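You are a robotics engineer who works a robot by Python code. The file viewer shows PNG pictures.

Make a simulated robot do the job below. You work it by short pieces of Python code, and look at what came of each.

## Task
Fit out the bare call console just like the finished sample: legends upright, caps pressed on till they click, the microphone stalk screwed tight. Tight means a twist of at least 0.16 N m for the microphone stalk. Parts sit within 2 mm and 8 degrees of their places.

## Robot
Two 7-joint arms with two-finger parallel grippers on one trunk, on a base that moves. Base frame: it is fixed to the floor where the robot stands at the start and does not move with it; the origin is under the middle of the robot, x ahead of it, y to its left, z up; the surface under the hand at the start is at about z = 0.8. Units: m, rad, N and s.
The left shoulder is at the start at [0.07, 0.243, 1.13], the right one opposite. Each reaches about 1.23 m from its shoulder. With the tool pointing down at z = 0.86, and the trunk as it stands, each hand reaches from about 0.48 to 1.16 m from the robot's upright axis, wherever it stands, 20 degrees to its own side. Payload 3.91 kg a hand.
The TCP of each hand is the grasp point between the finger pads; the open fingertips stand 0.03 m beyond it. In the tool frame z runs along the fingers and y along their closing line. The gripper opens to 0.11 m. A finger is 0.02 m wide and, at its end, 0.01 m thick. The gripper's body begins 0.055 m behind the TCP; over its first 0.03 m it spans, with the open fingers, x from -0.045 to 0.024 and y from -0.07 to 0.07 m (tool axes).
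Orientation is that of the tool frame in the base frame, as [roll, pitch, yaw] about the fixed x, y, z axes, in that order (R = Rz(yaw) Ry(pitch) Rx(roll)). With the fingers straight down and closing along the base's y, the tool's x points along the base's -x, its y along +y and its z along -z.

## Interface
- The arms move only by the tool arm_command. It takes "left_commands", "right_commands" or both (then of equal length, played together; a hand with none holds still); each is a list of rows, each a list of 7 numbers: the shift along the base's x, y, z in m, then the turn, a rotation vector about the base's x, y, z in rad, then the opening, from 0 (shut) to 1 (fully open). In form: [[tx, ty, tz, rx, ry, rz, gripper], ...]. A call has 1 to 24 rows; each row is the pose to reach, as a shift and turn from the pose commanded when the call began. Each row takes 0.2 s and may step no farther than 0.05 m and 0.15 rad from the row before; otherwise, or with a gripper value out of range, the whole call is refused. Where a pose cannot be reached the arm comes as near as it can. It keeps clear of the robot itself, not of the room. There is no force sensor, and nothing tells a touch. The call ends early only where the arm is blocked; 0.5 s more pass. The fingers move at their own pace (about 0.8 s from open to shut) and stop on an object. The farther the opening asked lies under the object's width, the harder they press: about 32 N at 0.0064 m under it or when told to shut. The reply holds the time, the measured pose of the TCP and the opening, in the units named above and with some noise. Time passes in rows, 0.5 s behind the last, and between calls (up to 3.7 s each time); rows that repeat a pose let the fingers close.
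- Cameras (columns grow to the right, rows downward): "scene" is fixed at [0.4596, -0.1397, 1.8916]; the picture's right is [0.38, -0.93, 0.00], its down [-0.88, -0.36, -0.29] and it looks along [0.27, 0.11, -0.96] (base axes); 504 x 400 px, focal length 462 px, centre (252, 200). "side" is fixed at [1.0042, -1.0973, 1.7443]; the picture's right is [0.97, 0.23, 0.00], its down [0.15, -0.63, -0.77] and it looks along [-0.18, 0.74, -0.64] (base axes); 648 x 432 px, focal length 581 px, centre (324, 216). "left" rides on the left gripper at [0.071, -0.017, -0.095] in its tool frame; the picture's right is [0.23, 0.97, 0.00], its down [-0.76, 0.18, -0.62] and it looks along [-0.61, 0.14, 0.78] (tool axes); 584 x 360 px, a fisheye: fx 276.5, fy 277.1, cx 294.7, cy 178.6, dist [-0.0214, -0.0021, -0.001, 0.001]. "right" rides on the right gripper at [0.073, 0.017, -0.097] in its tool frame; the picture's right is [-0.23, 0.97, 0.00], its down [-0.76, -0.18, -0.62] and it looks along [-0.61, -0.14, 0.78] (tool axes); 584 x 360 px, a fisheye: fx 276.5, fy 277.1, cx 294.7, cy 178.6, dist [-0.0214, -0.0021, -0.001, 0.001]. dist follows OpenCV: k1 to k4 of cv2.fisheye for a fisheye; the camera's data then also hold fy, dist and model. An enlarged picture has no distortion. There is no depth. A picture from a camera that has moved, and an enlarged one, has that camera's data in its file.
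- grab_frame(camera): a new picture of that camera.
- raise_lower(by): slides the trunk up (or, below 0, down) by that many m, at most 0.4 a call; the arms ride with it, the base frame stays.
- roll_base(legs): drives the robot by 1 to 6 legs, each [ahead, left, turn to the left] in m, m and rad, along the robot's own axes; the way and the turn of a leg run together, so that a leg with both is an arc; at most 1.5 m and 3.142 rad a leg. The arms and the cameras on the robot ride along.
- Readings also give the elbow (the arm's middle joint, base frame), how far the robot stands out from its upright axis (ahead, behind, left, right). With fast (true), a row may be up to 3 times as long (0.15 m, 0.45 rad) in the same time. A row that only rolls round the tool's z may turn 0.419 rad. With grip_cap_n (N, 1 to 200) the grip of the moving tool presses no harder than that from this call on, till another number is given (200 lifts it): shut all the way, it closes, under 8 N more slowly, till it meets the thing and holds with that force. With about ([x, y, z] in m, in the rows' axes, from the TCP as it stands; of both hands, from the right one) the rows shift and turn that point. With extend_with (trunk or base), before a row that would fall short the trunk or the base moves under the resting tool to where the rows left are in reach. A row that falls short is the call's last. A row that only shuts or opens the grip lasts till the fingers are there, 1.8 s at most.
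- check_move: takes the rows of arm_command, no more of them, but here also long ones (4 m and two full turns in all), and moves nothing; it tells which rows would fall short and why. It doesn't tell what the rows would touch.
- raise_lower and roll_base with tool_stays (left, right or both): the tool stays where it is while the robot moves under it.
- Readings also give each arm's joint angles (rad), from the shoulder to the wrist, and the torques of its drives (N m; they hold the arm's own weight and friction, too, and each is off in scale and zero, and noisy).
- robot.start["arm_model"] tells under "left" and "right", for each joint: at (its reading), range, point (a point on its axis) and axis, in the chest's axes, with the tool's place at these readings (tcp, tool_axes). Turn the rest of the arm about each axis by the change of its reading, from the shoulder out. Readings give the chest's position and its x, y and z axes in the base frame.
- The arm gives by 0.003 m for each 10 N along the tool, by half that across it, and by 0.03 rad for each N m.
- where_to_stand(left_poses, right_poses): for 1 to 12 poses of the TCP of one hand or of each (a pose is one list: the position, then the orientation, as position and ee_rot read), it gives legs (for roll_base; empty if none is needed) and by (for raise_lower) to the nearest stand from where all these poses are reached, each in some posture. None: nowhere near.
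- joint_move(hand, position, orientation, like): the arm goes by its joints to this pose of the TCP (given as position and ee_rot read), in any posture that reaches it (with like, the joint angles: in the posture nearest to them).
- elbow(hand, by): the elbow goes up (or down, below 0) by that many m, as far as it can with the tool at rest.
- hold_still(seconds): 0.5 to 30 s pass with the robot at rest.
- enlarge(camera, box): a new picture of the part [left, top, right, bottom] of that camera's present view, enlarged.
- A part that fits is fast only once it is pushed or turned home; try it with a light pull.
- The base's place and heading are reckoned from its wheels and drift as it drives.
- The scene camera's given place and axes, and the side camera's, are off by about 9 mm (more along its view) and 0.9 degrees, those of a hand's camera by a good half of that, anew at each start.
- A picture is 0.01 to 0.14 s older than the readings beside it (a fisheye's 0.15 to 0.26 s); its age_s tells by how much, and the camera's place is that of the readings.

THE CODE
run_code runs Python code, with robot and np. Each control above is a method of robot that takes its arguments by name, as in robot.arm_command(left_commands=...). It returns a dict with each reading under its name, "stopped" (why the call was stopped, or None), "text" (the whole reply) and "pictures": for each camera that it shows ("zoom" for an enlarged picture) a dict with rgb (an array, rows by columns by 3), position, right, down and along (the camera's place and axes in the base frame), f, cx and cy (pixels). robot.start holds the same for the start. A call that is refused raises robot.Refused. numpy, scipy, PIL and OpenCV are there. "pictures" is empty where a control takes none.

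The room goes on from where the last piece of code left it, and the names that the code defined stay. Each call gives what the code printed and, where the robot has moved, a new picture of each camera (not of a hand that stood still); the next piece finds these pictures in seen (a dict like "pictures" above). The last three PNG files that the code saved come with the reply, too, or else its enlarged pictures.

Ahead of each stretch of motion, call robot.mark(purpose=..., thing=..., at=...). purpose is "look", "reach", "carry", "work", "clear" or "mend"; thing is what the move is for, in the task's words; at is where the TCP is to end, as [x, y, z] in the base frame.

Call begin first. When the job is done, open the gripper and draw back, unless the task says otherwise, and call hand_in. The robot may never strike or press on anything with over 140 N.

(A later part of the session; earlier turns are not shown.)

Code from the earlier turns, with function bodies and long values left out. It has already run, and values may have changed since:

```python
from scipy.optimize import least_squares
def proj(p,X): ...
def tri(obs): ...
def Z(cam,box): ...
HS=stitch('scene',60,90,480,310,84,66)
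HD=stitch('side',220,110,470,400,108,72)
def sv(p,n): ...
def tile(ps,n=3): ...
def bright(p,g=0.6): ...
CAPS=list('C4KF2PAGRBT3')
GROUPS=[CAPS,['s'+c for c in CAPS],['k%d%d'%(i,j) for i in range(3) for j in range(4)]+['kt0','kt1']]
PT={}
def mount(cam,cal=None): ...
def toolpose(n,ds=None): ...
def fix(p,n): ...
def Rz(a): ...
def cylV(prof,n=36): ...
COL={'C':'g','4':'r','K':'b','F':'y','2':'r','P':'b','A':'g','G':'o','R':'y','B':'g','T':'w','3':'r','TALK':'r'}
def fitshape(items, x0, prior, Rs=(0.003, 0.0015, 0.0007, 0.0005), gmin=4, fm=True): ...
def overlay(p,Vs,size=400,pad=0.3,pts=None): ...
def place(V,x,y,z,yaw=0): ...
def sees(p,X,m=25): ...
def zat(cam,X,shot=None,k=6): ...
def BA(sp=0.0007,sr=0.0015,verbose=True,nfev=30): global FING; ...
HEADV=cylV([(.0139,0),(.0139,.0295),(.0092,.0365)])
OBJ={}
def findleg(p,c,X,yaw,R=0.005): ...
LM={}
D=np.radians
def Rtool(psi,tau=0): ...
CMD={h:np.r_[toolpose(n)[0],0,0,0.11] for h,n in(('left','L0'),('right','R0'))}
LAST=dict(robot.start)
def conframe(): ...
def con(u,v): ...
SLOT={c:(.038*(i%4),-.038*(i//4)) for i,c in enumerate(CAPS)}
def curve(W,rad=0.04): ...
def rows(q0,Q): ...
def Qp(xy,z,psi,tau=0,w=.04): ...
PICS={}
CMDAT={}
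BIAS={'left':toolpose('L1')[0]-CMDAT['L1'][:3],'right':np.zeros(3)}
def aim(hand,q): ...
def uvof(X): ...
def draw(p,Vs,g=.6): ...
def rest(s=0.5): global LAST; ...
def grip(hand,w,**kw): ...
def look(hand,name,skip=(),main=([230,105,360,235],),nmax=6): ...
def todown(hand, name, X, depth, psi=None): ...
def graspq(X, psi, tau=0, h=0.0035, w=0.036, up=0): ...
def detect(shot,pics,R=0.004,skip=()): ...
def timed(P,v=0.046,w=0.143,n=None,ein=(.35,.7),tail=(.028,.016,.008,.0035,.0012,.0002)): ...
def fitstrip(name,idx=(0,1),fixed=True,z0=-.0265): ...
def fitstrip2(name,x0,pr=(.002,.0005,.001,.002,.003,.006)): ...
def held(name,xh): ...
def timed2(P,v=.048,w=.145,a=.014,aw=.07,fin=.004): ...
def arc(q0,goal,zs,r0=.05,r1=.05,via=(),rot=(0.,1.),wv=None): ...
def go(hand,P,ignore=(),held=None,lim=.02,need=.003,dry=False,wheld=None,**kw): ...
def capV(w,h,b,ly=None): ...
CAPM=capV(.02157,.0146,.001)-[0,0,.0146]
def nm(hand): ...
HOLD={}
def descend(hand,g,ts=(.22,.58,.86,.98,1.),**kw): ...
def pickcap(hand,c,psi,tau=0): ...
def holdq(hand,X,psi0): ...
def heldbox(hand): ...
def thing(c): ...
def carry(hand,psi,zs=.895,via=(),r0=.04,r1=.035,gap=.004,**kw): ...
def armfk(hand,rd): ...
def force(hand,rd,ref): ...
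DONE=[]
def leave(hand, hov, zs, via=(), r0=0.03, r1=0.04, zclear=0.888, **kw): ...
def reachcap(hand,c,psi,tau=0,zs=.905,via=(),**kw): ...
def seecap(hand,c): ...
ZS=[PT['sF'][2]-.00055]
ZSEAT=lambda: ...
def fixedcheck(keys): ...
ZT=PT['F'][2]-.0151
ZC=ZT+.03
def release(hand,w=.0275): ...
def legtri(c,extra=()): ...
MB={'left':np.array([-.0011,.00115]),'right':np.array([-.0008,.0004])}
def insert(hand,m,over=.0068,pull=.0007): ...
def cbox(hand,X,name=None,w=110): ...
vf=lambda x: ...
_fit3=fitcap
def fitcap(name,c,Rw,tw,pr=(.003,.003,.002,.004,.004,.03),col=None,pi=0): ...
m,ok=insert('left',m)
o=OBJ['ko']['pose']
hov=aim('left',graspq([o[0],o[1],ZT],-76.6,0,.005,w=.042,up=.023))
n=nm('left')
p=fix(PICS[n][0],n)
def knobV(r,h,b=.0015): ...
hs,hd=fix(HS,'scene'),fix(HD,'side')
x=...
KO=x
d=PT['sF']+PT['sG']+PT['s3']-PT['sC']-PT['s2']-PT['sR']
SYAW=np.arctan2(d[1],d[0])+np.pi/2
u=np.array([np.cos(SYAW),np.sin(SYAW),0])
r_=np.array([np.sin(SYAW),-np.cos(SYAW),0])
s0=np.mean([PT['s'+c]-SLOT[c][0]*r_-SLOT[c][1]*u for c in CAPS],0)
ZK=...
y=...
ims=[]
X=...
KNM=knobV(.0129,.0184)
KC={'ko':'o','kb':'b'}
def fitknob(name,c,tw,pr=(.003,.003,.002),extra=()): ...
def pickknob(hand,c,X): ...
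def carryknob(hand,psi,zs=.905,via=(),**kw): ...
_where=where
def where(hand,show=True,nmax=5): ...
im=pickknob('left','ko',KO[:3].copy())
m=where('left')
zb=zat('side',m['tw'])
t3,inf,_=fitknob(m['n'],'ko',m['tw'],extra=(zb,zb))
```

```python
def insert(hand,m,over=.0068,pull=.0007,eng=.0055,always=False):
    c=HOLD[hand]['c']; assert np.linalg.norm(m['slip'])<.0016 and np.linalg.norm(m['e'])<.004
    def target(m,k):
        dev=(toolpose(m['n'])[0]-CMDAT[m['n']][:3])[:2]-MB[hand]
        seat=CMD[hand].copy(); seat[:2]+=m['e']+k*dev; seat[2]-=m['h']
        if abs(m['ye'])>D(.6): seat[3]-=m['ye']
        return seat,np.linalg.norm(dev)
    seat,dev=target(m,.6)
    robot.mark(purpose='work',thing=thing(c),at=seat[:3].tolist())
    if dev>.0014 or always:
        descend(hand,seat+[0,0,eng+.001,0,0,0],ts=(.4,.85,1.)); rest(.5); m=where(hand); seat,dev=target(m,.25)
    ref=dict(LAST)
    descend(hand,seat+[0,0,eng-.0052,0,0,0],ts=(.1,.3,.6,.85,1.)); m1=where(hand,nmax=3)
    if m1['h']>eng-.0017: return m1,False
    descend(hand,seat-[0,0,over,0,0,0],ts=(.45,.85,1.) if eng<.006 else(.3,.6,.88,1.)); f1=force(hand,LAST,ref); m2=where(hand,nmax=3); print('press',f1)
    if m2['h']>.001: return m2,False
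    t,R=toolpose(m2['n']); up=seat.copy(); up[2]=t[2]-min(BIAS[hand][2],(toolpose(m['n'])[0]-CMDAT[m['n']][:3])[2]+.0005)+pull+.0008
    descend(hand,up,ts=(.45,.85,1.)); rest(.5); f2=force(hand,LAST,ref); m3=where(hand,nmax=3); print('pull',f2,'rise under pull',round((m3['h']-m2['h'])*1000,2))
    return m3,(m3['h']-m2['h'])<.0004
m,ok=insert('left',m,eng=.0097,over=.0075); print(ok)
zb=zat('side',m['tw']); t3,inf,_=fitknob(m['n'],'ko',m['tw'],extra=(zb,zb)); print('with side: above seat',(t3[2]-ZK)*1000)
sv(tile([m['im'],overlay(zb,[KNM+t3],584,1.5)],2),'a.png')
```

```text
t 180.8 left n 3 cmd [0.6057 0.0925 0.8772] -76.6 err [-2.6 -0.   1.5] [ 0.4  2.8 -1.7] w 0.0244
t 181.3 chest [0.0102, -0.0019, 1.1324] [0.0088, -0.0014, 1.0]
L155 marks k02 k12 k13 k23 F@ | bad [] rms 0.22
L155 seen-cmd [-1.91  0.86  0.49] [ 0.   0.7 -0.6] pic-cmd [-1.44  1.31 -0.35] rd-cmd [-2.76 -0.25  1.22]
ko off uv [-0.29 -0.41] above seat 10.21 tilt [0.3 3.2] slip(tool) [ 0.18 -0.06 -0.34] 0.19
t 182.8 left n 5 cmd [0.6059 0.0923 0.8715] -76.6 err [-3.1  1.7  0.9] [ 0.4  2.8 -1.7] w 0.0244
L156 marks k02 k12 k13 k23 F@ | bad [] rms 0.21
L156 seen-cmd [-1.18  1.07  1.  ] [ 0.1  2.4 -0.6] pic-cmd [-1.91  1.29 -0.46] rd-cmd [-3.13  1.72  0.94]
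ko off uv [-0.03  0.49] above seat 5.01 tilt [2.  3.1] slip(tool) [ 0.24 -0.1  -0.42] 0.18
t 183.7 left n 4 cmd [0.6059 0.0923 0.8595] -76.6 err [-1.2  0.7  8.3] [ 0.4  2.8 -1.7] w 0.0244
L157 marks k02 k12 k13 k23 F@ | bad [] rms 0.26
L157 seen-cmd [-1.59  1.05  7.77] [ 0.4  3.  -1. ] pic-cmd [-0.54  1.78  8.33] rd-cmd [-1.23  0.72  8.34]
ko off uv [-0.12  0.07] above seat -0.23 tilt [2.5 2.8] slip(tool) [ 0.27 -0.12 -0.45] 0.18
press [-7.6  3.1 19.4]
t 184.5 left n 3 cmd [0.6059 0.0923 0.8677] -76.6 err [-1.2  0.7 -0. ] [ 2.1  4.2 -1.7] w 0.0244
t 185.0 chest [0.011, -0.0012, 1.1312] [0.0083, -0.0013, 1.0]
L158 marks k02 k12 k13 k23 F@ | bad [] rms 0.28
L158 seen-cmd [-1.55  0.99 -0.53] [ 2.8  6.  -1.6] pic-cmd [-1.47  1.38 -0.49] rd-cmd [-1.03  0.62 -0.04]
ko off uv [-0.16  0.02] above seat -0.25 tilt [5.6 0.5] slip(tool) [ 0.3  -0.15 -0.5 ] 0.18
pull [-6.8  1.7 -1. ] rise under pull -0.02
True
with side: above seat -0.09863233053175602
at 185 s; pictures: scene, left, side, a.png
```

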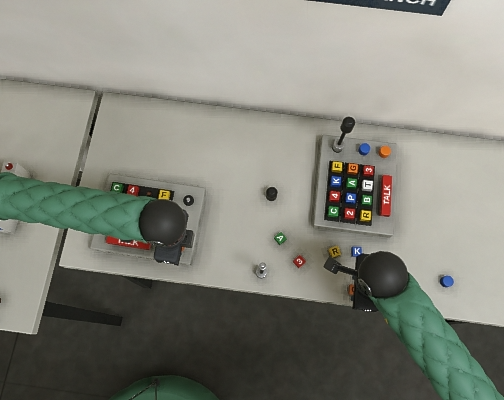

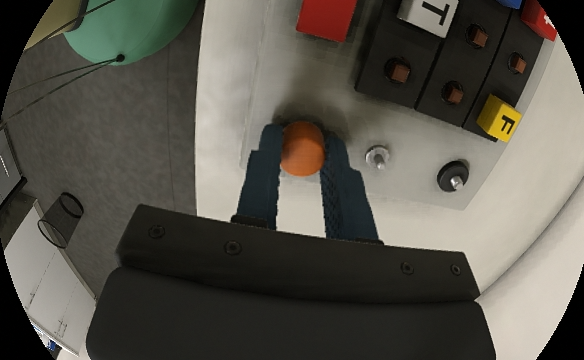

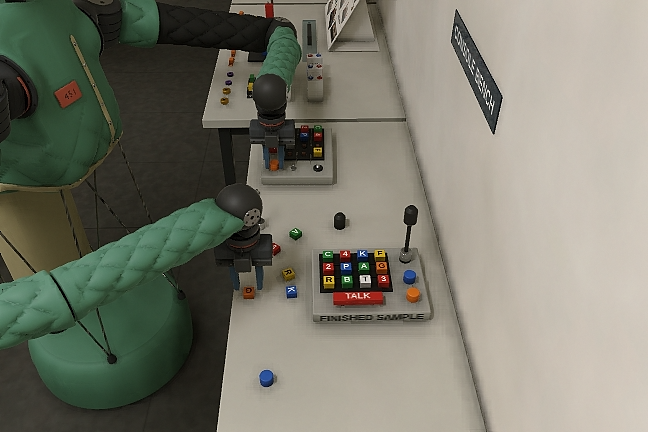

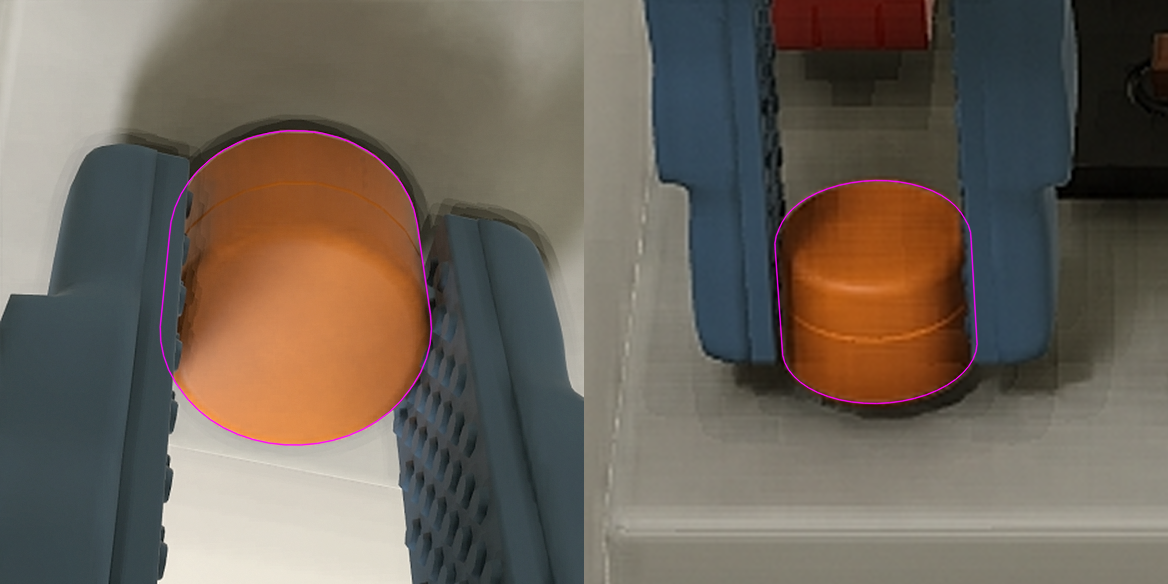

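```python
X=np.r_[con(*SLOT['stalk']),ZC]; ps=fix(Z('left',cbox('left',X+[0,0,.006],w=60)),m['n']); STUDPIC=ps
Vs=[place(cylV([(.013,0),(.013,.005),(.012,.006)],48),*X),place(cylV([(.004,.006),(.004,.013),(.003,.014)],48),*X)]
sv(tile([draw(ps,Vs,.8),bright(ps,.8)],2),'a.png')
release('left',.032); OBJ['ko']['pose']=np.r_[con(*SLOT['ko']),ZK-.0185,0]
park=Qp((.56,.54),1.03,-50,0,.06)
W=[park]*4; WR=[CMD['right']+[0,0,.14,0,0,0],Qp(con(*SLOT['R']),.97,-76.8),Qp(con(*SLOT['R']),.865,-76.8),Qp(con(*SLOT['R']),.865,13.2)]
print(robot.check_move(left_commands=rows(CMD['left'],W),right_commands=rows(CMD['right'],WR))['text'])
q0=CMD['left'].copy(); q1=q0.copy(); q1[2]=.95
P=curve([q0,q1,park],.07)
robot.mark(purpose='clear',thing='orange knob',at=park[:3].tolist())
go('left',P,lim=.05); print(LAST['left_elbow'])
```

```text
t 185.8 left n 1 cmd [0.6059 0.0923 0.8677] -76.6 err [ 0.8 -0.1  1.5] [ 1.4  3.  -3.7] w 0.0323
every row is in reach
rows 15 {} {'st2': (27.8, 'tip', 0), 'st3': (41.8, 'tip', 0), 'ko': (2.2, 'tip', 0), 'console': (9.2, 'tip', 0), 'posts': (8.2, 'tip', 0)}
t 189.8 left n 15 cmd [0.56 0.54 1.03] -50.0 err [-0.6 -0.4 -0.1] [-3.1  2.1 -5.9] w 0.0593
[0.1254, 0.7851, 1.1344]
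at 190 s; pictures: scene, left, side, a.png
```

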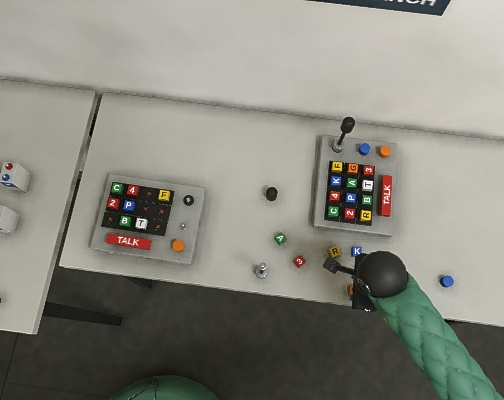

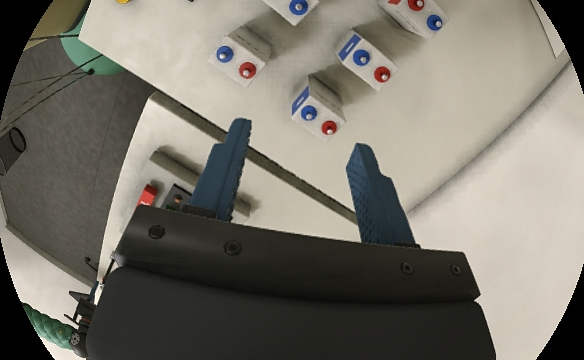

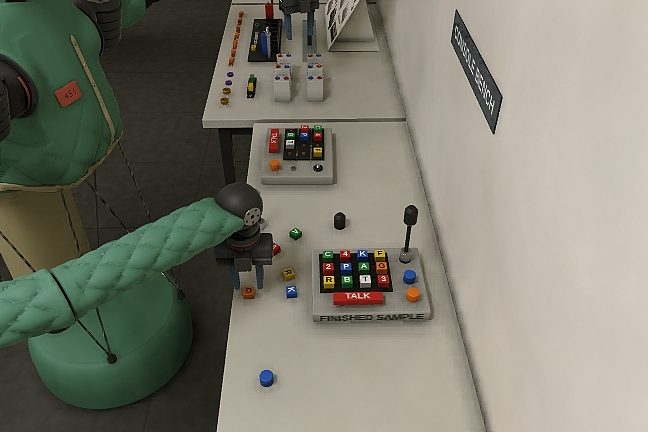

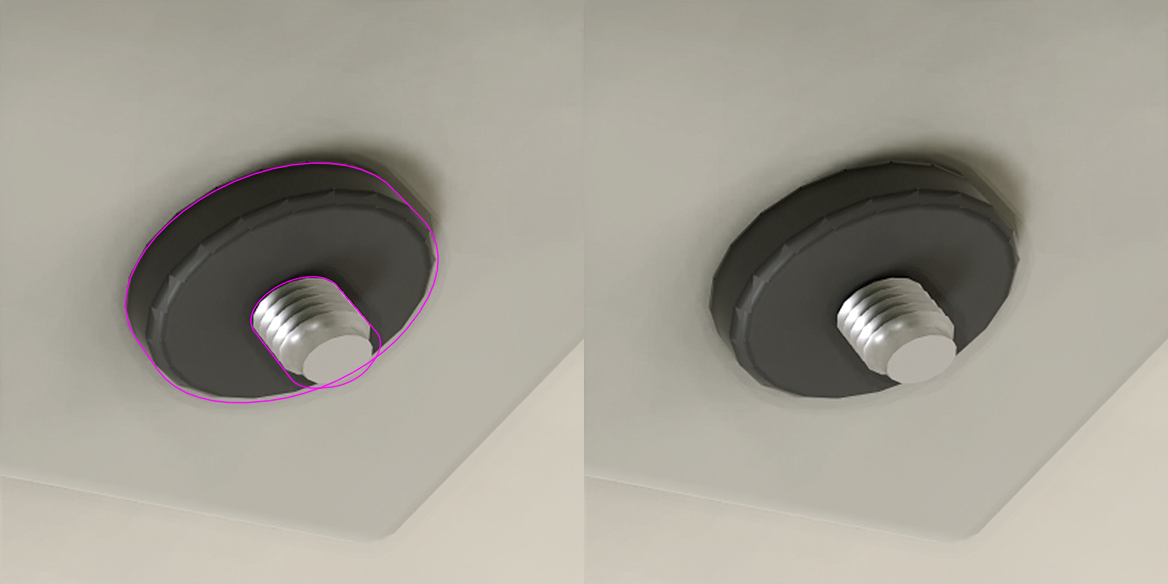

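```python
fixedcheck([k for k in GROUPS[3]]); res=BA(verbose=False); CON=conframe(); ZT=PT['F'][2]-.0151; ZC=ZT+.03; ZS[0]=PT['F@'][2]-.0002
print(CON,ZT,[np.round((uvof(PT[k])-SLOT[k[:-1]])*1000,2) for k in GROUPS[3]])
seecap('right','G')
robot.mark(purpose='reach',thing='key cap G',at=graspq([*PT['G'][:2],ZT],-75.7)[:3].tolist())
im=pickcap('right','G',-75.7)
carry('right',13.2,zs=.975,r0=.08,r1=.07,lim=.04); rest(.5); m=where('right'); im2=m['im']; print(LAST['right_elbow']); sv(tile([im,im2],2),'a.png')
```

```text
scene ['F@', '2@', '4@', 'T@', 'C@', 'B@', 'P@']
side ['F@', '2@', '4@', 'T@', 'C@', 'B@', 'TALK@', 'P@']
[0.6757 0.286  0.2311] 0.7995647385053744 [array([-0.15, -0.09]), array([0.16, 0.07]), array([-0.06,  0.11]), array([0.13, 0.05]), array([0.24, 0.07]), array([-0.11, -0.04]), array([0.02, 0.19]), array([-0.04,  0.19])]
R159 marks K R sR | bad [] rms 0.15
R159 seen-cmd [-0.06  2.33  3.76] [-1.6 -0.2  0.2] pic-cmd [-1.43  1.95  3.71] rd-cmd [0.71 1.82 3.4 ]
G seen [-0.1 -0.1  0. ] 0.98
t 191.8 right n 5 cmd [ 0.6701 -0.3201  0.8309] -75.7 err [-1.5  0.9  2.1] [-1.8 -0.9  0.6] w 0.037
t 192.3 right n 1 cmd [ 0.6701 -0.3201  0.8309] -75.7 err [0.2 3.3 2.5] [-2.3  1.   0.6] w 0.0213
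R160 marks K R | bad [] rms 0.09
R160 seen-cmd [-0.73  1.72  2.27] [-3.4  0.3  1.6] pic-cmd [-1.39  0.84  2.76] rd-cmd [0.17 3.3  2.54]
cap moved [0.4281 0.316  0.3796] rot [ 0.    0.01 -0.15] 170 0.15 legend-outline [ 0.028  -0.0302  0.    ] 0.95
in tool [-0.7596 -0.0312 18.0539]
rows 20 {} {'stalk': (39.3, 'held', 23), 'F': (16.5, 'held', 47), 'T': (17.6, 'tip', 48), 'st3': (10.9, 'held', 49), 'posts': (4.3, 'held', 49), 'st1': (14.6, 'held', 49), 'st2': (14.6, 'held', 49), 'console': (16.9, 'held', 49)}
t 196.9 right n 20 cmd [0.6651 0.1656 0.877 ] 13.4 err [-1.6  2.1 -0.1] [-3.   1.3  1. ] w 0.0213
t 197.4 chest [0.0095, 0.0053, 1.1332] [0.0081, 0.0046, 1.0]
R161 marks k02 k12 k20 k23 2@ 4@ T@ C@ B@ P@ | bad [] rms 0.54
R161 seen-cmd [-2.11  2.01  0.66] [-2.6  2.1  0.8] pic-cmd [-2.37  1.59  2.06] rd-cmd [-1.5   2.05  0.25]
G off uv [-1.57 -0.9 ] above seat 8.29 yaw 0.05 tilt [5.5 2.4] slip(tool) [ 0.67  0.18 -0.97] 0.2
[0.596, -0.331, 1.0436]
at 197 s; pictures: scene, right, side, a.png
```

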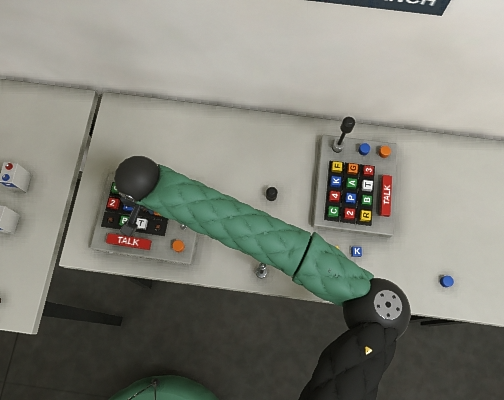

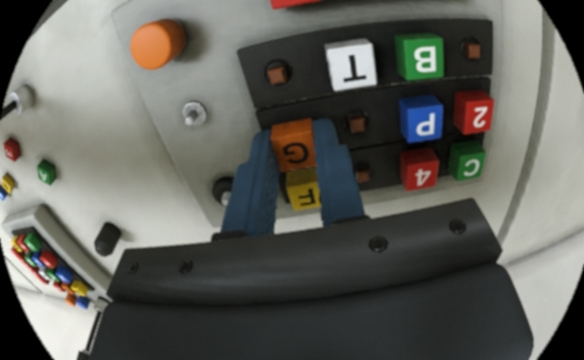

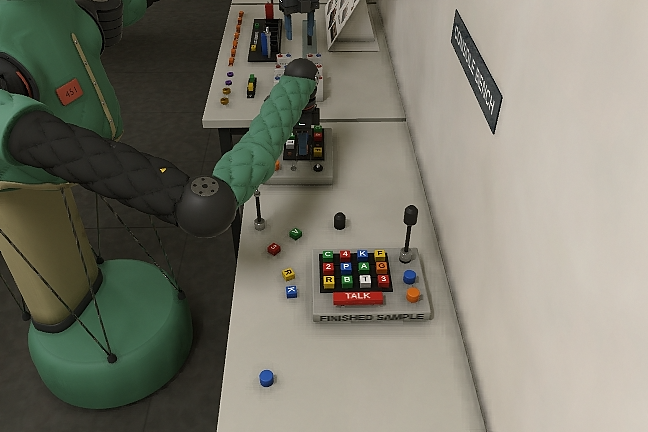

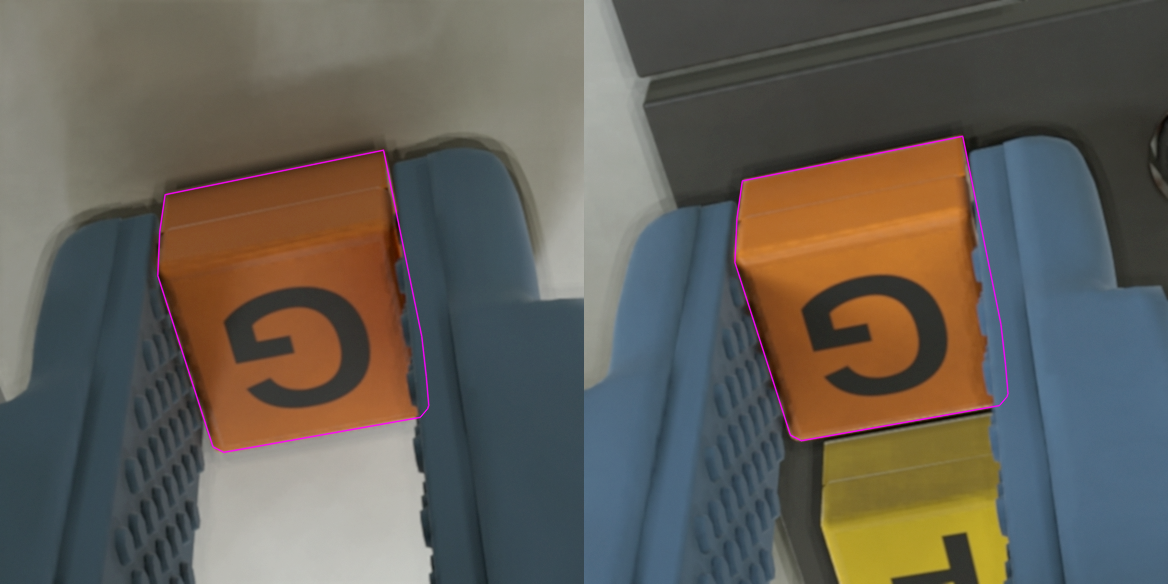

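```python
MB['right']=np.array([-.0015,.0016]); BIAS['right']=np.array([-.0012,.0017,.002])
m,ok=insert('right',m,always=True); print(ok); sv(m['im'],'a.png')
```

```text
t 198.0 right n 3 cmd [0.666  0.1645 0.8752] 13.4 err [-1.1 -0.3  1.4] [-3.   1.3  1. ] w 0.0213
t 198.5 chest [0.0095, 0.0053, 1.1332] [0.0081, 0.0046, 1.0]
R162 marks k02 k12 k20 k23 2@ 4@ T@ C@ B@ P@ | bad [] rms 0.51
R162 seen-cmd [-1.7   0.8   1.93] [-3.3  1.4  0.8] pic-cmd [-1.25 -0.05  3.18] rd-cmd [-1.17 -0.07  1.43]
G off uv [ 0.97 -0.16] above seat 7.77 yaw 0.05 tilt [4.8 3.1] slip(tool) [ 0.67  0.18 -0.93] 0.19
t 199.8 right n 5 cmd [0.6659 0.1653 0.8677] 13.4 err [-0.2  0.3  2.6] [0.3 1.1 3. ] w 0.0213
R163 marks k02 k12 k20 2@ 4@ C@ B@ P@ | bad [] rms 0.43
R163 seen-cmd [-1.49  0.43  2.94] [0.3 1.8 1.9] pic-cmd [-1.46 -0.2   4.05] rd-cmd [-0.15  0.34  2.6 ]
G off uv [0.47 0.04] above seat 1.32 yaw 0.11 tilt [ 5.3 -0.5] slip(tool) [ 0.74  0.21 -1.07] 0.14
t 200.7 right n 3 cmd [0.6659 0.1653 0.8606] 13.4 err [-1.3  0.2 10.3] [ 2.  -1.6  3. ] w 0.0213
R164 marks k02 k12 k20 2@ 4@ C@ B@ P@ | bad [] rms 0.41
R164 seen-cmd [-1.72  0.79  8.88] [ 1.3 -0.9  2.3] pic-cmd [-1.    1.54  9.56] rd-cmd [-1.25  0.24 10.3 ]
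G off uv [ 0.06 -0.01] above seat 0.16 yaw 0.13 tilt [ 2.6 -1.5] slip(tool) [ 0.6   0.17 -0.89] 0.13
press [ 0.3  0.5 20.3]
t 201.5 right n 3 cmd [0.6659 0.1653 0.869 ] 13.4 err [-1.3  0.2  1.9] [-3.   1.3  3. ] w 0.0213
t 202.0 chest [0.0088, 0.0052, 1.134] [0.0078, 0.0049, 1.0]
R165 marks k02 k12 k20 2@ 4@ C@ B@ P@ | bad [] rms 0.4
R165 seen-cmd [-1.68  0.79  0.63] [-0.7  2.2  2.9] pic-cmd [-1.53 -0.02  2.22] rd-cmd [-1.15  0.24  1.92]
G off uv [ 0.1  -0.08] above seat 0.28 yaw 0.17 tilt [5.7 0.5] slip(tool) [ 0.62  0.19 -0.94] 0.13
pull [-2.2  4.2  2. ] rise under pull 0.13
True
at 202 s; pictures: scene, right, side, a.png
```

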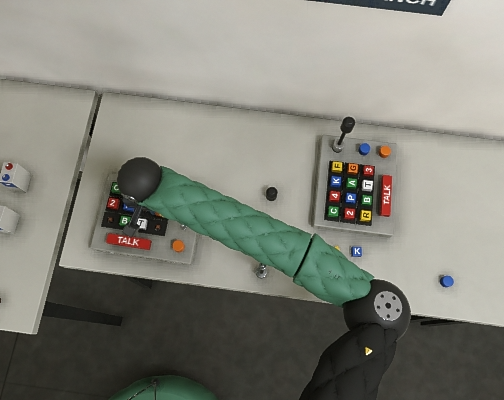

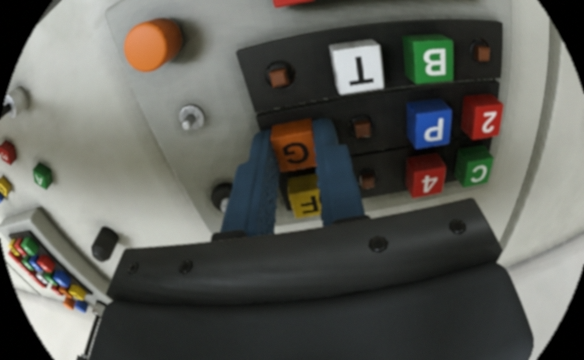

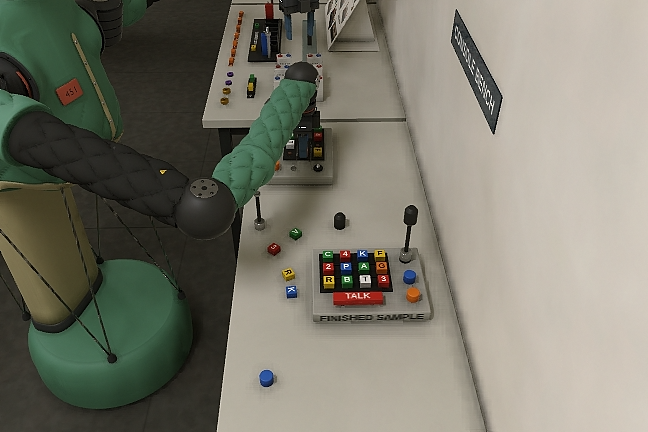

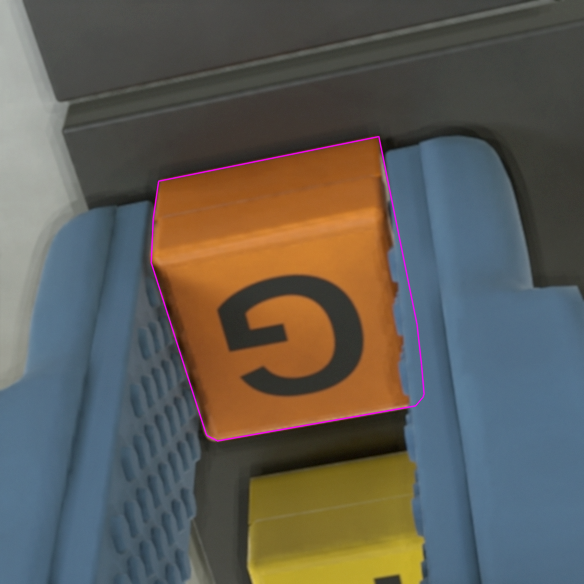

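```python
MB['right']=np.array([-.0015,.0007]); BIAS['right']=np.array([-.0013,.001,.002])
release('right')
reachcap('right','K',20.8,zs=.915,lim=.04)
legtri('G')
im=pickcap('right','K',20.8)
carry('right',13.2,zs=.91,lim=.04); rest(.5); m=where('right'); im2=m['im']; print(LAST['right_elbow']); sv(tile([im,im2],2),'a.png')
```

```text
t 202.9 right n 1 cmd [0.6659 0.1653 0.869 ] 13.4 err [-0.3 -0.5  0.7] [-3.5  3.3  3. ] w 0.0272
rows 17 {} {'F': (17.8, 'tip', 0), 'P': (37.2, 'finger', 0), 'G': (2.9, 'tip', 0), 'T': (17.2, 'tip', 0), 'st1': (11.9, 'tip', 0), 'st2': (11.4, 'tip', 0), 'st3': (5.4, 'tip', 0), 'console': (11.4, 'tip', 0), 'posts': (8.4, 'tip', 0), 'K': (11.6, 'tip', 52), 'R': (13.9, 'tip', 52), 'sample': (34.2, 'tip', 50)}
t 206.7 right n 17 cmd [ 0.7582 -0.2977  0.8521] 20.8 err [-1.3 -0.6  2.1] [ 1.6 -2.6 -0.4] w 0.0354
R166 marks A R 3 | bad [] rms 0.08
R166 seen-cmd [-1.   -0.19  2.86] [ 1.3 -1.8 -0.8] pic-cmd [-0.97 -0.35  2.71] rd-cmd [-1.26 -0.61  2.14]
K seen [-0.  -0.1  0. ] 0.98
G top vs sample mm -0.08 uv off [0.12 0.24] 2 [0.0001, 0.0001]
t 208.0 right n 5 cmd [ 0.7582 -0.2977  0.8311] 20.8 err [-1.6  0.3  0.3] [-0.2 -1.1 -0.4] w 0.0354
t 209.0 right n 1 cmd [ 0.7582 -0.2977  0.8311] 20.8 err [-1.8  2.   1. ] [-1.3  1.7 -0.4] w 0.021
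R167 marks A R 3 | bad [] rms 0.29
R167 seen-cmd [-1.59  0.17  0.62] [-0.4  0.9 -0.5] pic-cmd [-1.78  0.2   2.15] rd-cmd [-1.76  1.99  1.04]
cap moved [ 0.0471 -0.655   0.388 ] rot [-0.01 -0.    0.2 ] 118 0.09 legend-outline [0.0004 0.0002 0.    ] 0.98
in tool [-0.3919  0.0441 16.5974]
rows 18 {} {'R': (15.5, 'finger', 0), 'sample': (32.3, 'finger', 0), 'F': (6.5, 'tip', 45), 'G': (18.0, 'tip', 45), 'posts': (4.4, 'held', 49), '4': (6.6, 'tip', 45), 'P': (18.0, 'tip', 45), 'st1': (11.3, 'held', 49), 'st3': (14.2, 'held', 49), 'console': (16.9, 'held', 49)}
t 213.7 right n 18 cmd [0.6941 0.2109 0.8757] 13.2 err [-2.9 -0.7  2.2] [-0.2 -1.1  1.9] w 0.021
t 214.2 chest [0.0088, 0.0052, 1.1309] [0.0082, 0.005, 1.0]
R168 marks k12 2@ 4@ C@ P@ G@ | bad [] rms 0.64
R168 seen-cmd [-1.99 -0.84  1.63] [-0.5 -0.8  1.6] pic-cmd [-0.97 -0.85  1.94] rd-cmd [-2.76 -0.66  2.01]
K off uv [ 1.66 -1.06] above seat 9.46 yaw 0.09 tilt [-1.7  0.3] slip(tool) [ 0.16  0.02 -0.27] 0.11
[0.6054, -0.2909, 1.0494]
at 214 s; pictures: scene, right, side, a.png
```

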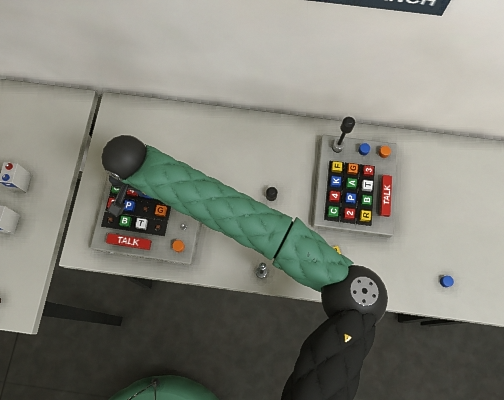

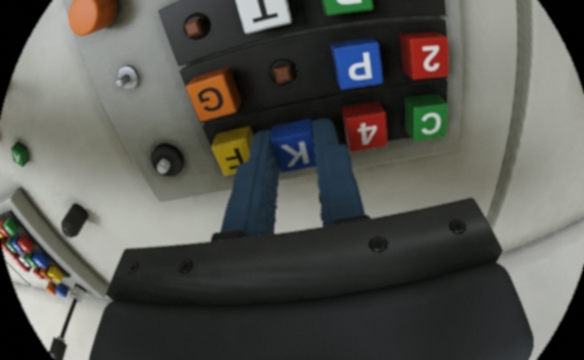

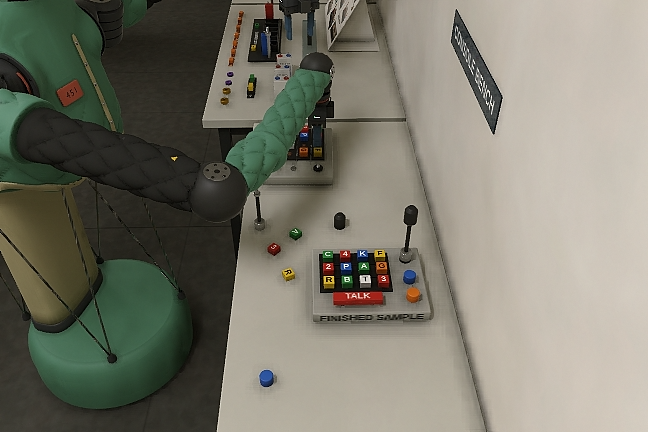

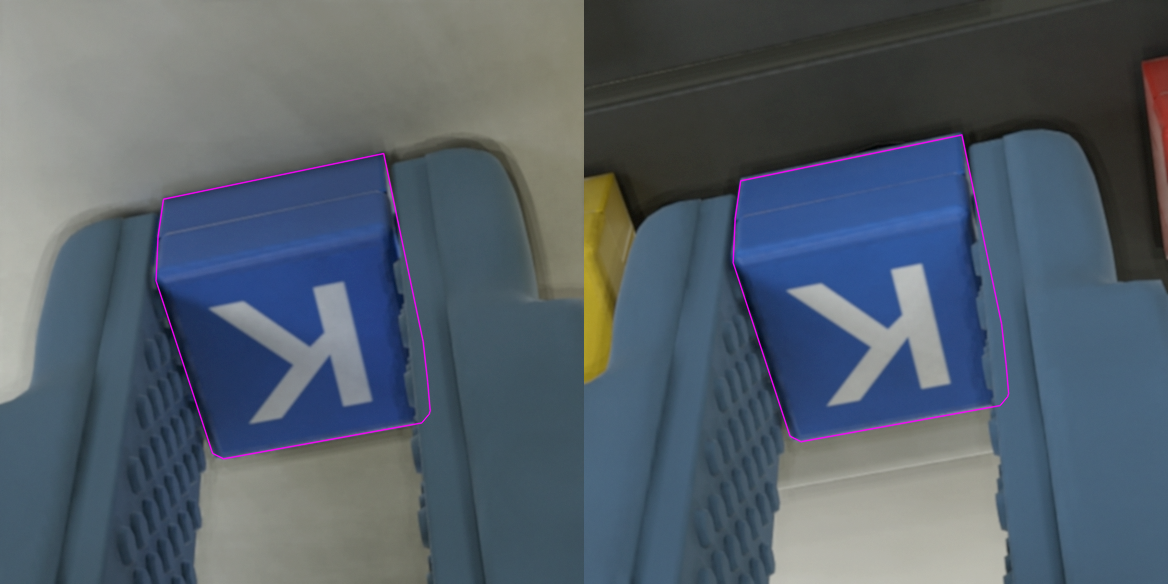

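```python
m,ok=insert('right',m,always=True,pull=.0014); print(ok); assert ok
release('right')
reachcap('right','R',39.7,zs=.915,lim=.04)
legtri('K')
im=pickcap('right','R',39.7)
carry('right',13.2,zs=.93,r0=.05,r1=.05,lim=.05,dry=True)
```

```text
t 215.1 right n 3 cmd [0.6944 0.2118 0.8727] 13.2 err [-1.  -0.3  2.1] [-0.2 -1.1  1.9] w 0.021
t 215.6 chest [0.0088, 0.0052, 1.1309] [0.0082, 0.005, 1.0]
R169 marks k12 2@ 4@ C@ P@ G@ | bad [] rms 0.62
R169 seen-cmd [-1.18  0.25  1.97] [-0.3 -0.5  1.5] pic-cmd [-1.58 -0.63  3.25] rd-cmd [-1.02 -0.29  2.17]
K off uv [-0.05  0.53] above seat 6.84 yaw 0.09 tilt [-1.5  0.1] slip(tool) [ 0.25  0.03 -0.41] 0.13
t 216.7 right n 5 cmd [0.694  0.2115 0.8662] 13.2 err [-0.9 -0.1  3.3] [-0.2 -1.1  1.9] w 0.021
R170 marks k12 4@ C@ G@ | bad [] rms 0.32
R170 seen-cmd [-1.37  0.14  3.17] [0.2 0.4 1.4] pic-cmd [-0.11 -0.13  3.17] rd-cmd [-0.89 -0.1   3.3 ]
K off uv [ 0.17 -0.18] above seat 1.5 yaw 0.08 tilt [-0.6 -0.3] slip(tool) [ 0.28  0.04 -0.47] 0.12
t 217.5 right n 3 cmd [0.694  0.2115 0.8591] 13.2 err [-1.   0.6  9. ] [ 1.8 -0.6  1.9] w 0.021
R171 marks k12 4@ G@ | bad [] rms 0.31
R171 seen-cmd [-1.36  0.36  9.  ] [ 1.7 -1.1  1.6] pic-cmd [-1.2   0.79 11.32] rd-cmd [-0.99  0.6   9.  ]
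K off uv [-0.08 -0.07] above seat 0.24 yaw 0.09 tilt [-2.  -1.9] slip(tool) [ 0.2   0.03 -0.34] 0.1
press [-2.4  1.5 16.3]
t 218.4 right n 3 cmd [0.694  0.2115 0.8683] 13.2 err [-1.   0.6 -0.2] [ 3.7 -0.2  1.9] w 0.021
t 218.9 chest [0.0099, 0.0073, 1.1299] [0.0089, 0.0059, 0.9999]
R172 marks k12 4@ G@ | bad [] rms 0.31
R172 seen-cmd [-1.37  0.27 -0.16] [ 3.5 -1.8  1.6] pic-cmd [-1.2   0.49  2.11] rd-cmd [-0.99  0.4  -0.2 ]
K off uv [-0.05 -0.06] above seat 0.28 yaw 0.09 tilt [-2.7 -3.7] slip(tool) [ 0.2   0.05 -0.35] 0.12
pull [ 2.3  7.2 -6.2] rise under pull 0.04
True
t 219.9 right n 1 cmd [0.694  0.2115 0.8683] 13.2 err [-1.  -0.6  1.8] [ 1.8 -0.6  1.9] w 0.0272
rows 17 {} {'C': (36.5, 'finger', 0), '4': (2.9, 'tip', 0), 'K': (2.3, 'tip', 0), 'F': (4.2, 'tip', 0), '2': (39.3, 'finger', 0), 'P': (17.1, 'tip', 0), 'G': (17.3, 'tip', 0), 'st1': (5.1, 'tip', 0), 'st3': (10.7, 'tip', 0), 'console': (10.7, 'tip', 0), 'posts': (7.6, 'tip', 0), 'R': (11.6, 'tip', 52), 'sample': (32.9, 'finger', 52)}
t 223.7 right n 17 cmd [ 0.7382 -0.2497  0.8521] 39.7 err [-2.7  0.7  1.9] [1.5 3.8 0.7] w 0.0354
R173 marks 3 | bad [] rms 0.09
R173 seen-cmd [-2.01  0.72  2.47] [1.5 2.9 0.7] pic-cmd [-3.58  1.55  3.35] rd-cmd [-2.66  0.67  1.94]
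R seen [-0.3  0.4  0. ] 0.98
K top vs sample mm -0.32 uv off [1.1  0.07] 2 [0.0, 0.0]
t 225.4 right n 5 cmd [ 0.7382 -0.2497  0.8311] 39.7 err [-1.9  0.5  2.7] [1.5 3.8 0.7] w 0.0354
t 226.2 right n 1 cmd [ 0.7382 -0.2497  0.8311] 39.7 err [-1.9  0.9  2.4] [-0.1  2.6  0.7] w 0.0213
R174 marks 3 | bad [] rms 0.05
R174 seen-cmd [-1.91  0.35  2.48] [0.5 3.  1. ] pic-cmd [-1.83  0.62  3.23] rd-cmd [-1.86  0.87  2.44]
cap moved [-0.3474 -0.3875  0.9212] rot [-0.    0.    0.13] 165 0.16 legend-outline [-0.0284  0.1366  0.    ] 0.95
in tool [-0.4126 -0.0078 17.9285]
rows 19 {} {'3': (48.2, 'finger', 0), 'sample': (32.2, 'finger', 0), 'G': (49.7, 'held', 28), 'T': (43.0, 'finger', 49), 'B': (6.4, 'tip', 47), 'P': (18.8, 'tip', 47), '2': (16.6, 'held', 46), 'TALK': (24.5, 'held', 46), 'posts': (4.3, 'held', 49), 'st2': (11.2, 'held', 49), 'st3': (14.5, 'held', 49), 'console': (16.9, 'held', 49), 'st1': (48.5, 'held', 49)}
at 226 s; pictures: scene, right, side, 806_zoom.png, 807_zoom.png, 808_zoom.png
```

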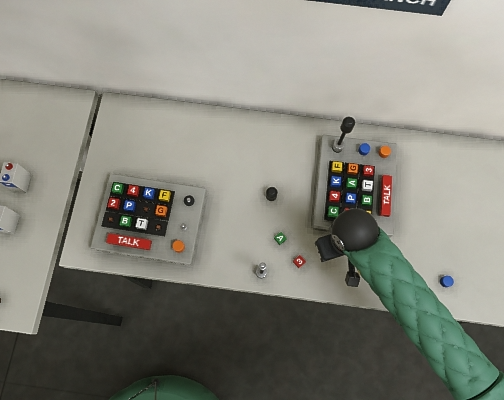

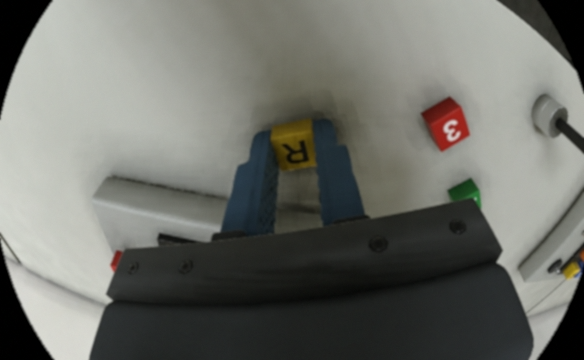

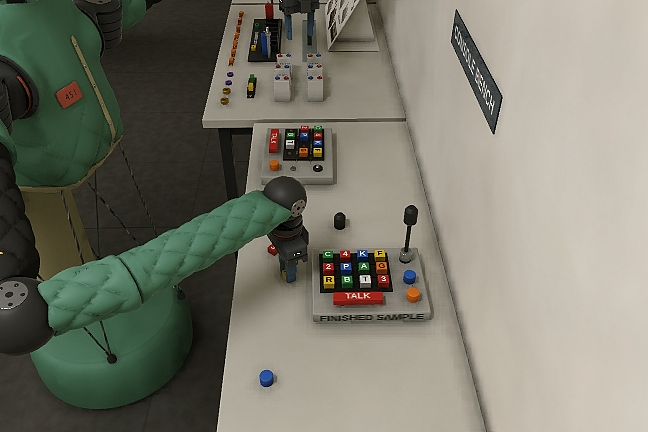

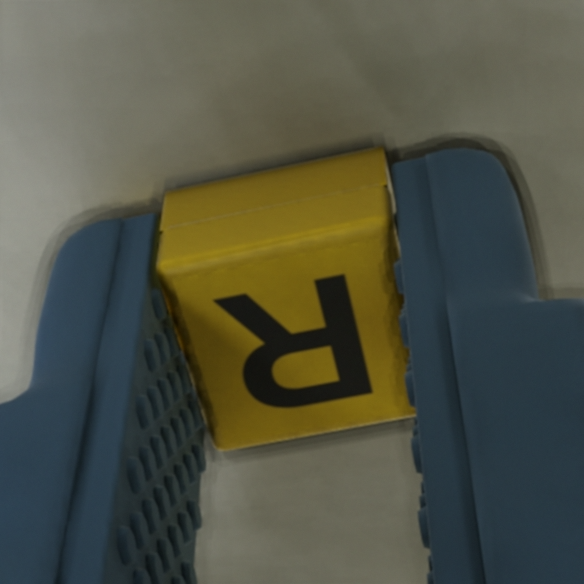

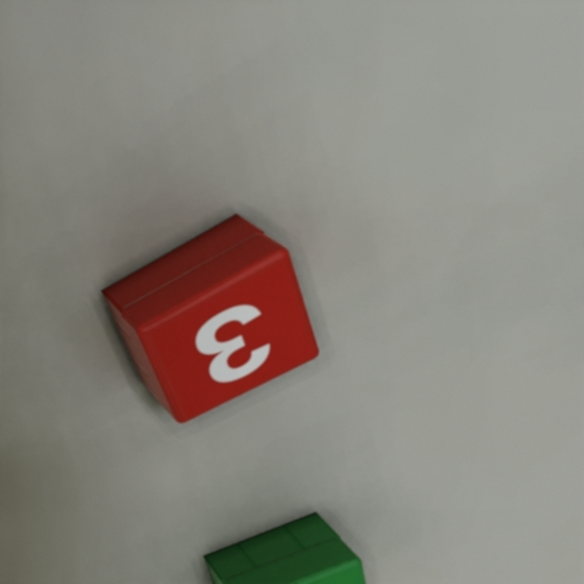

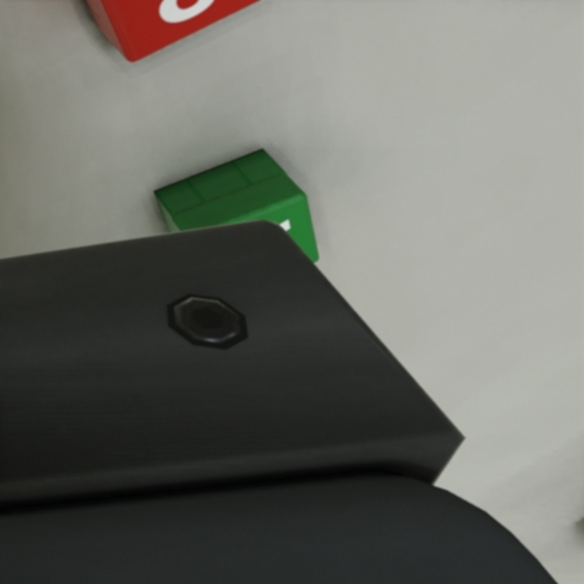

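```python
def survey(show=True):
    X=np.r_[con(.06,-.055),ZC+.02]; za,zb=zat('scene',X),zat('side',X); out={}
    for k in GROUPS[3]:
        c=k[:-1]; obs=[]
        for p in(za,zb):
            Y,s=findleg(p,c,PT[k],CON[2],.004)
            if s>.85: obs.append((p,proj(p,Y)[0]))
        if len(obs)==2:
            Y,e=tri(obs); out[c]=Y
            if show: print(c,'dz',round((Y[2]-PT['sF'][2])*1000,2),'duv',np.round((uvof(Y)-SLOT[c])*1000,2))
    U=np.array([SLOT[c] for c in out]);P=np.array([out[c][:2] for c in out])
    f=lambda x:(x[:2]+U[:,:1]*[np.sin(x[2]),-np.cos(x[2])]+U[:,1:]*[np.cos(x[2]),np.sin(x[2])]-P).ravel()
    r=least_squares(f,CON); print('console shift mm',(r.x-CON)[:2]*1000,'deg',np.degrees(r.x[2]-CON[2]),'rms',np.sqrt((r.fun**2).mean())*1000)
    return r.x,za,zb
cx,za,zb=survey(); sv(za,'a.png'); sv(zb,'b.png')
```

```text
F dz -0.1 duv [ 1.03 -0.13]
2 dz -0.13 duv [1.1  0.53]
4 dz -0.2 duv [1.03 0.39]
T dz -0.13 duv [0.92 0.08]
C dz -0.1 duv [1.3  0.49]
B dz -0.12 duv [0.65 0.14]
TALK dz -0.1 duv [0.59 0.19]
P dz -0.13 duv [0.89 0.27]
G dz -0.07 duv [ 1.03 -0.1 ]
K dz -0.32 duv [1.09 0.07]
console shift mm [ 0.7146 -1.0172] deg -0.27906724850960624 rms 0.0891438772634062
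at 226 s; pictures: a.png, b.png
```

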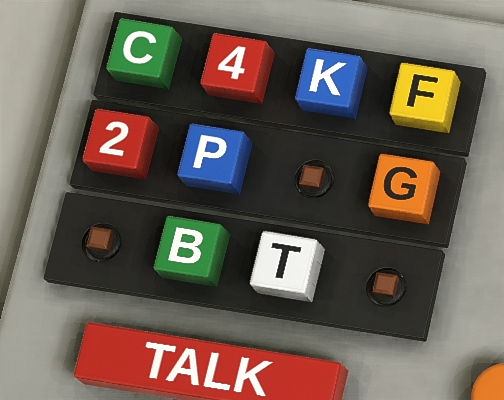

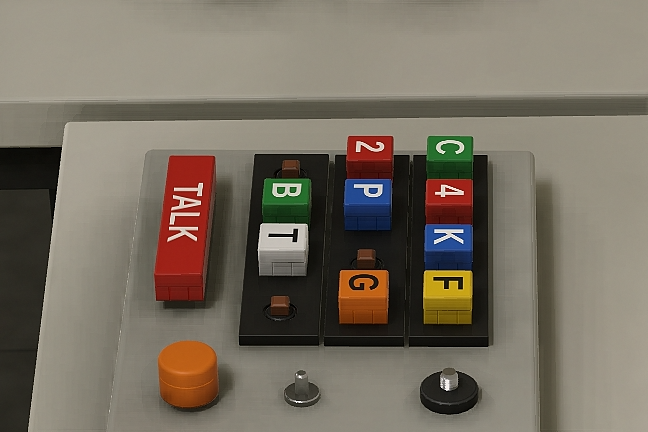

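```python
CON0=CON.copy()
def moveconsole(cx):
    global CON
    old=CON.copy(); dth=cx[2]-old[2]; R2=Rz(dth)[:2,:2]; T=lambda p:cx[:2]+R2@(p-old[:2])
    for k in GROUPS[2]+GROUPS[3]+['stud','shb','sho']:
        PT[k]=np.r_[T(PT[k][:2]),PT[k][2]]
        if k in LM: LM[k]=(LM[k][0],LM[k][1],cx[2])
    for c in DONE+['st1','st2','st3']:
        o=OBJ[c]['pose']; o[:2]=T(o[:2]); o[3]+=dth
    CON=np.array(cx)
def BA(*a,**k): raise RuntimeError('console has moved: no more joint adjustment')
moveconsole(cx)
H=HOLD['right']; ray_=H['t']-mount('right')[0]; H['t']=H['t']+ray_/ray_[2]*.0006
carry('right',13.0,zs=.93,r0=.05,r1=.05,lim=.03); rest(.5); m=where('right'); im2=m['im']; print(LAST['right_elbow'])
m,ok=insert('right',m,always=True,pull=.0008); print(ok); sv(tile([im2,m['im']],2),'a.png')
```

```text
rows 19 {} {'2': (16.6, 'held', 46), 'B': (6.4, 'tip', 48), 'P': (19.2, 'tip', 48), 'TALK': (24.5, 'tip', 48), 'posts': (4.3, 'held', 49), 'st2': (11.2, 'held', 49), 'st3': (14.5, 'held', 49), 'console': (16.9, 'held', 49)}
t 230.3 right n 19 cmd [0.6029 0.2668 0.8776] 12.9 err [-0.3  0.2  1.9] [1.9 3.5 0.1] w 0.0213
t 230.8 chest [0.0097, 0.0059, 1.1319] [0.008, 0.0054, 1.0]
R175 marks k12 k23 2@ T@ B@ TALK@ G@ | bad [] rms 0.4
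R175 seen-cmd [-0.17 -0.08  1.37] [ 2.8  5.3 -1. ] pic-cmd [-0.01 -0.73  2.7 ] rd-cmd [-0.28  0.08  2.17]
R off uv [1.21 0.74] above seat 9.2 yaw -0.05 tilt [ 2.9 -1. ] slip(tool) [ 0.73  0.21 -1.17] 0.24
[0.6051, -0.2385, 1.0459]
t 231.7 right n 3 cmd [0.6027 0.2674 0.8749] 12.9 err [-1.6 -0.5  1.8] [1.9 3.5 0.1] w 0.0213
t 232.2 chest [0.0097, 0.0059, 1.1319] [0.008, 0.0054, 1.0]
R176 marks k12 k23 2@ T@ B@ TALK@ G@ | bad [] rms 0.38
R176 seen-cmd [-0.55  0.15  1.4 ] [ 2.6  5.6 -1.2] pic-cmd [-1.18  0.49  2.61] rd-cmd [-1.49 -0.57  1.77]
R off uv [0.33 0.34] above seat 6.53 yaw -0.07 tilt [ 3.2 -0.7] slip(tool) [ 0.85  0.25 -1.39] 0.21
t 233.4 right n 5 cmd [0.6025 0.2675 0.8687] 12.9 err [ 0.5 -0.6  2.1] [0.4 5.2 0.1] w 0.0213
R177 marks k12 k23 2@ T@ B@ G@ | bad [] rms 0.34
R177 seen-cmd [-0.72  0.68  2.53] [ 1.5  5.7 -1.2] pic-cmd [-0.34  0.25  3.44] rd-cmd [ 0.47 -0.58  2.1 ]
R off uv [-0.33  0.15] above seat 1.43 yaw -0.07 tilt [3.3 0.3] slip(tool) [ 0.91  0.27 -1.47] 0.18
t 234.2 right n 3 cmd [0.6025 0.2675 0.8616] 12.9 err [-1.6  0.7  8.6] [0.4 1.1 0.1] w 0.0213
R178 marks k12 k23 2@ T@ G@ | bad [] rms 0.29
R178 seen-cmd [-0.8   0.33  7.96] [ 1.3  2.2 -1.6] pic-cmd [0.02 0.4  9.95] rd-cmd [-1.63  0.72  8.6 ]
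R off uv [0.02 0.11] above seat -0.25 yaw -0.09 tilt [-0.3  0.6] slip(tool) [ 0.82  0.25 -1.34] 0.15
press [-1.4 -5.  15.2]
t 234.9 right n 3 cmd [0.6025 0.2675 0.8692] 12.9 err [-1.6  0.7  1. ] [0.4 1.1 0.1] w 0.0213
t 235.4 chest [0.0074, 0.0056, 1.1305] [0.0081, 0.0053, 1.0]
R179 marks k12 k23 2@ T@ G@ | bad [] rms 0.23
R179 seen-cmd [-0.86  0.32  0.39] [ 0.7  0.6 -1.2] pic-cmd [-0.08  0.38  2.27] rd-cmd [-1.63  0.72  0.95]
R off uv [0.05 0.09] above seat -0.16 yaw -0.07 tilt [-1.8  1.2] slip(tool) [ 0.84  0.25 -1.37] 0.12
pull [ 2.7 -1.3  1.5] rise under pull 0.08
True
at 235 s; pictures: scene, right, side, a.png
```

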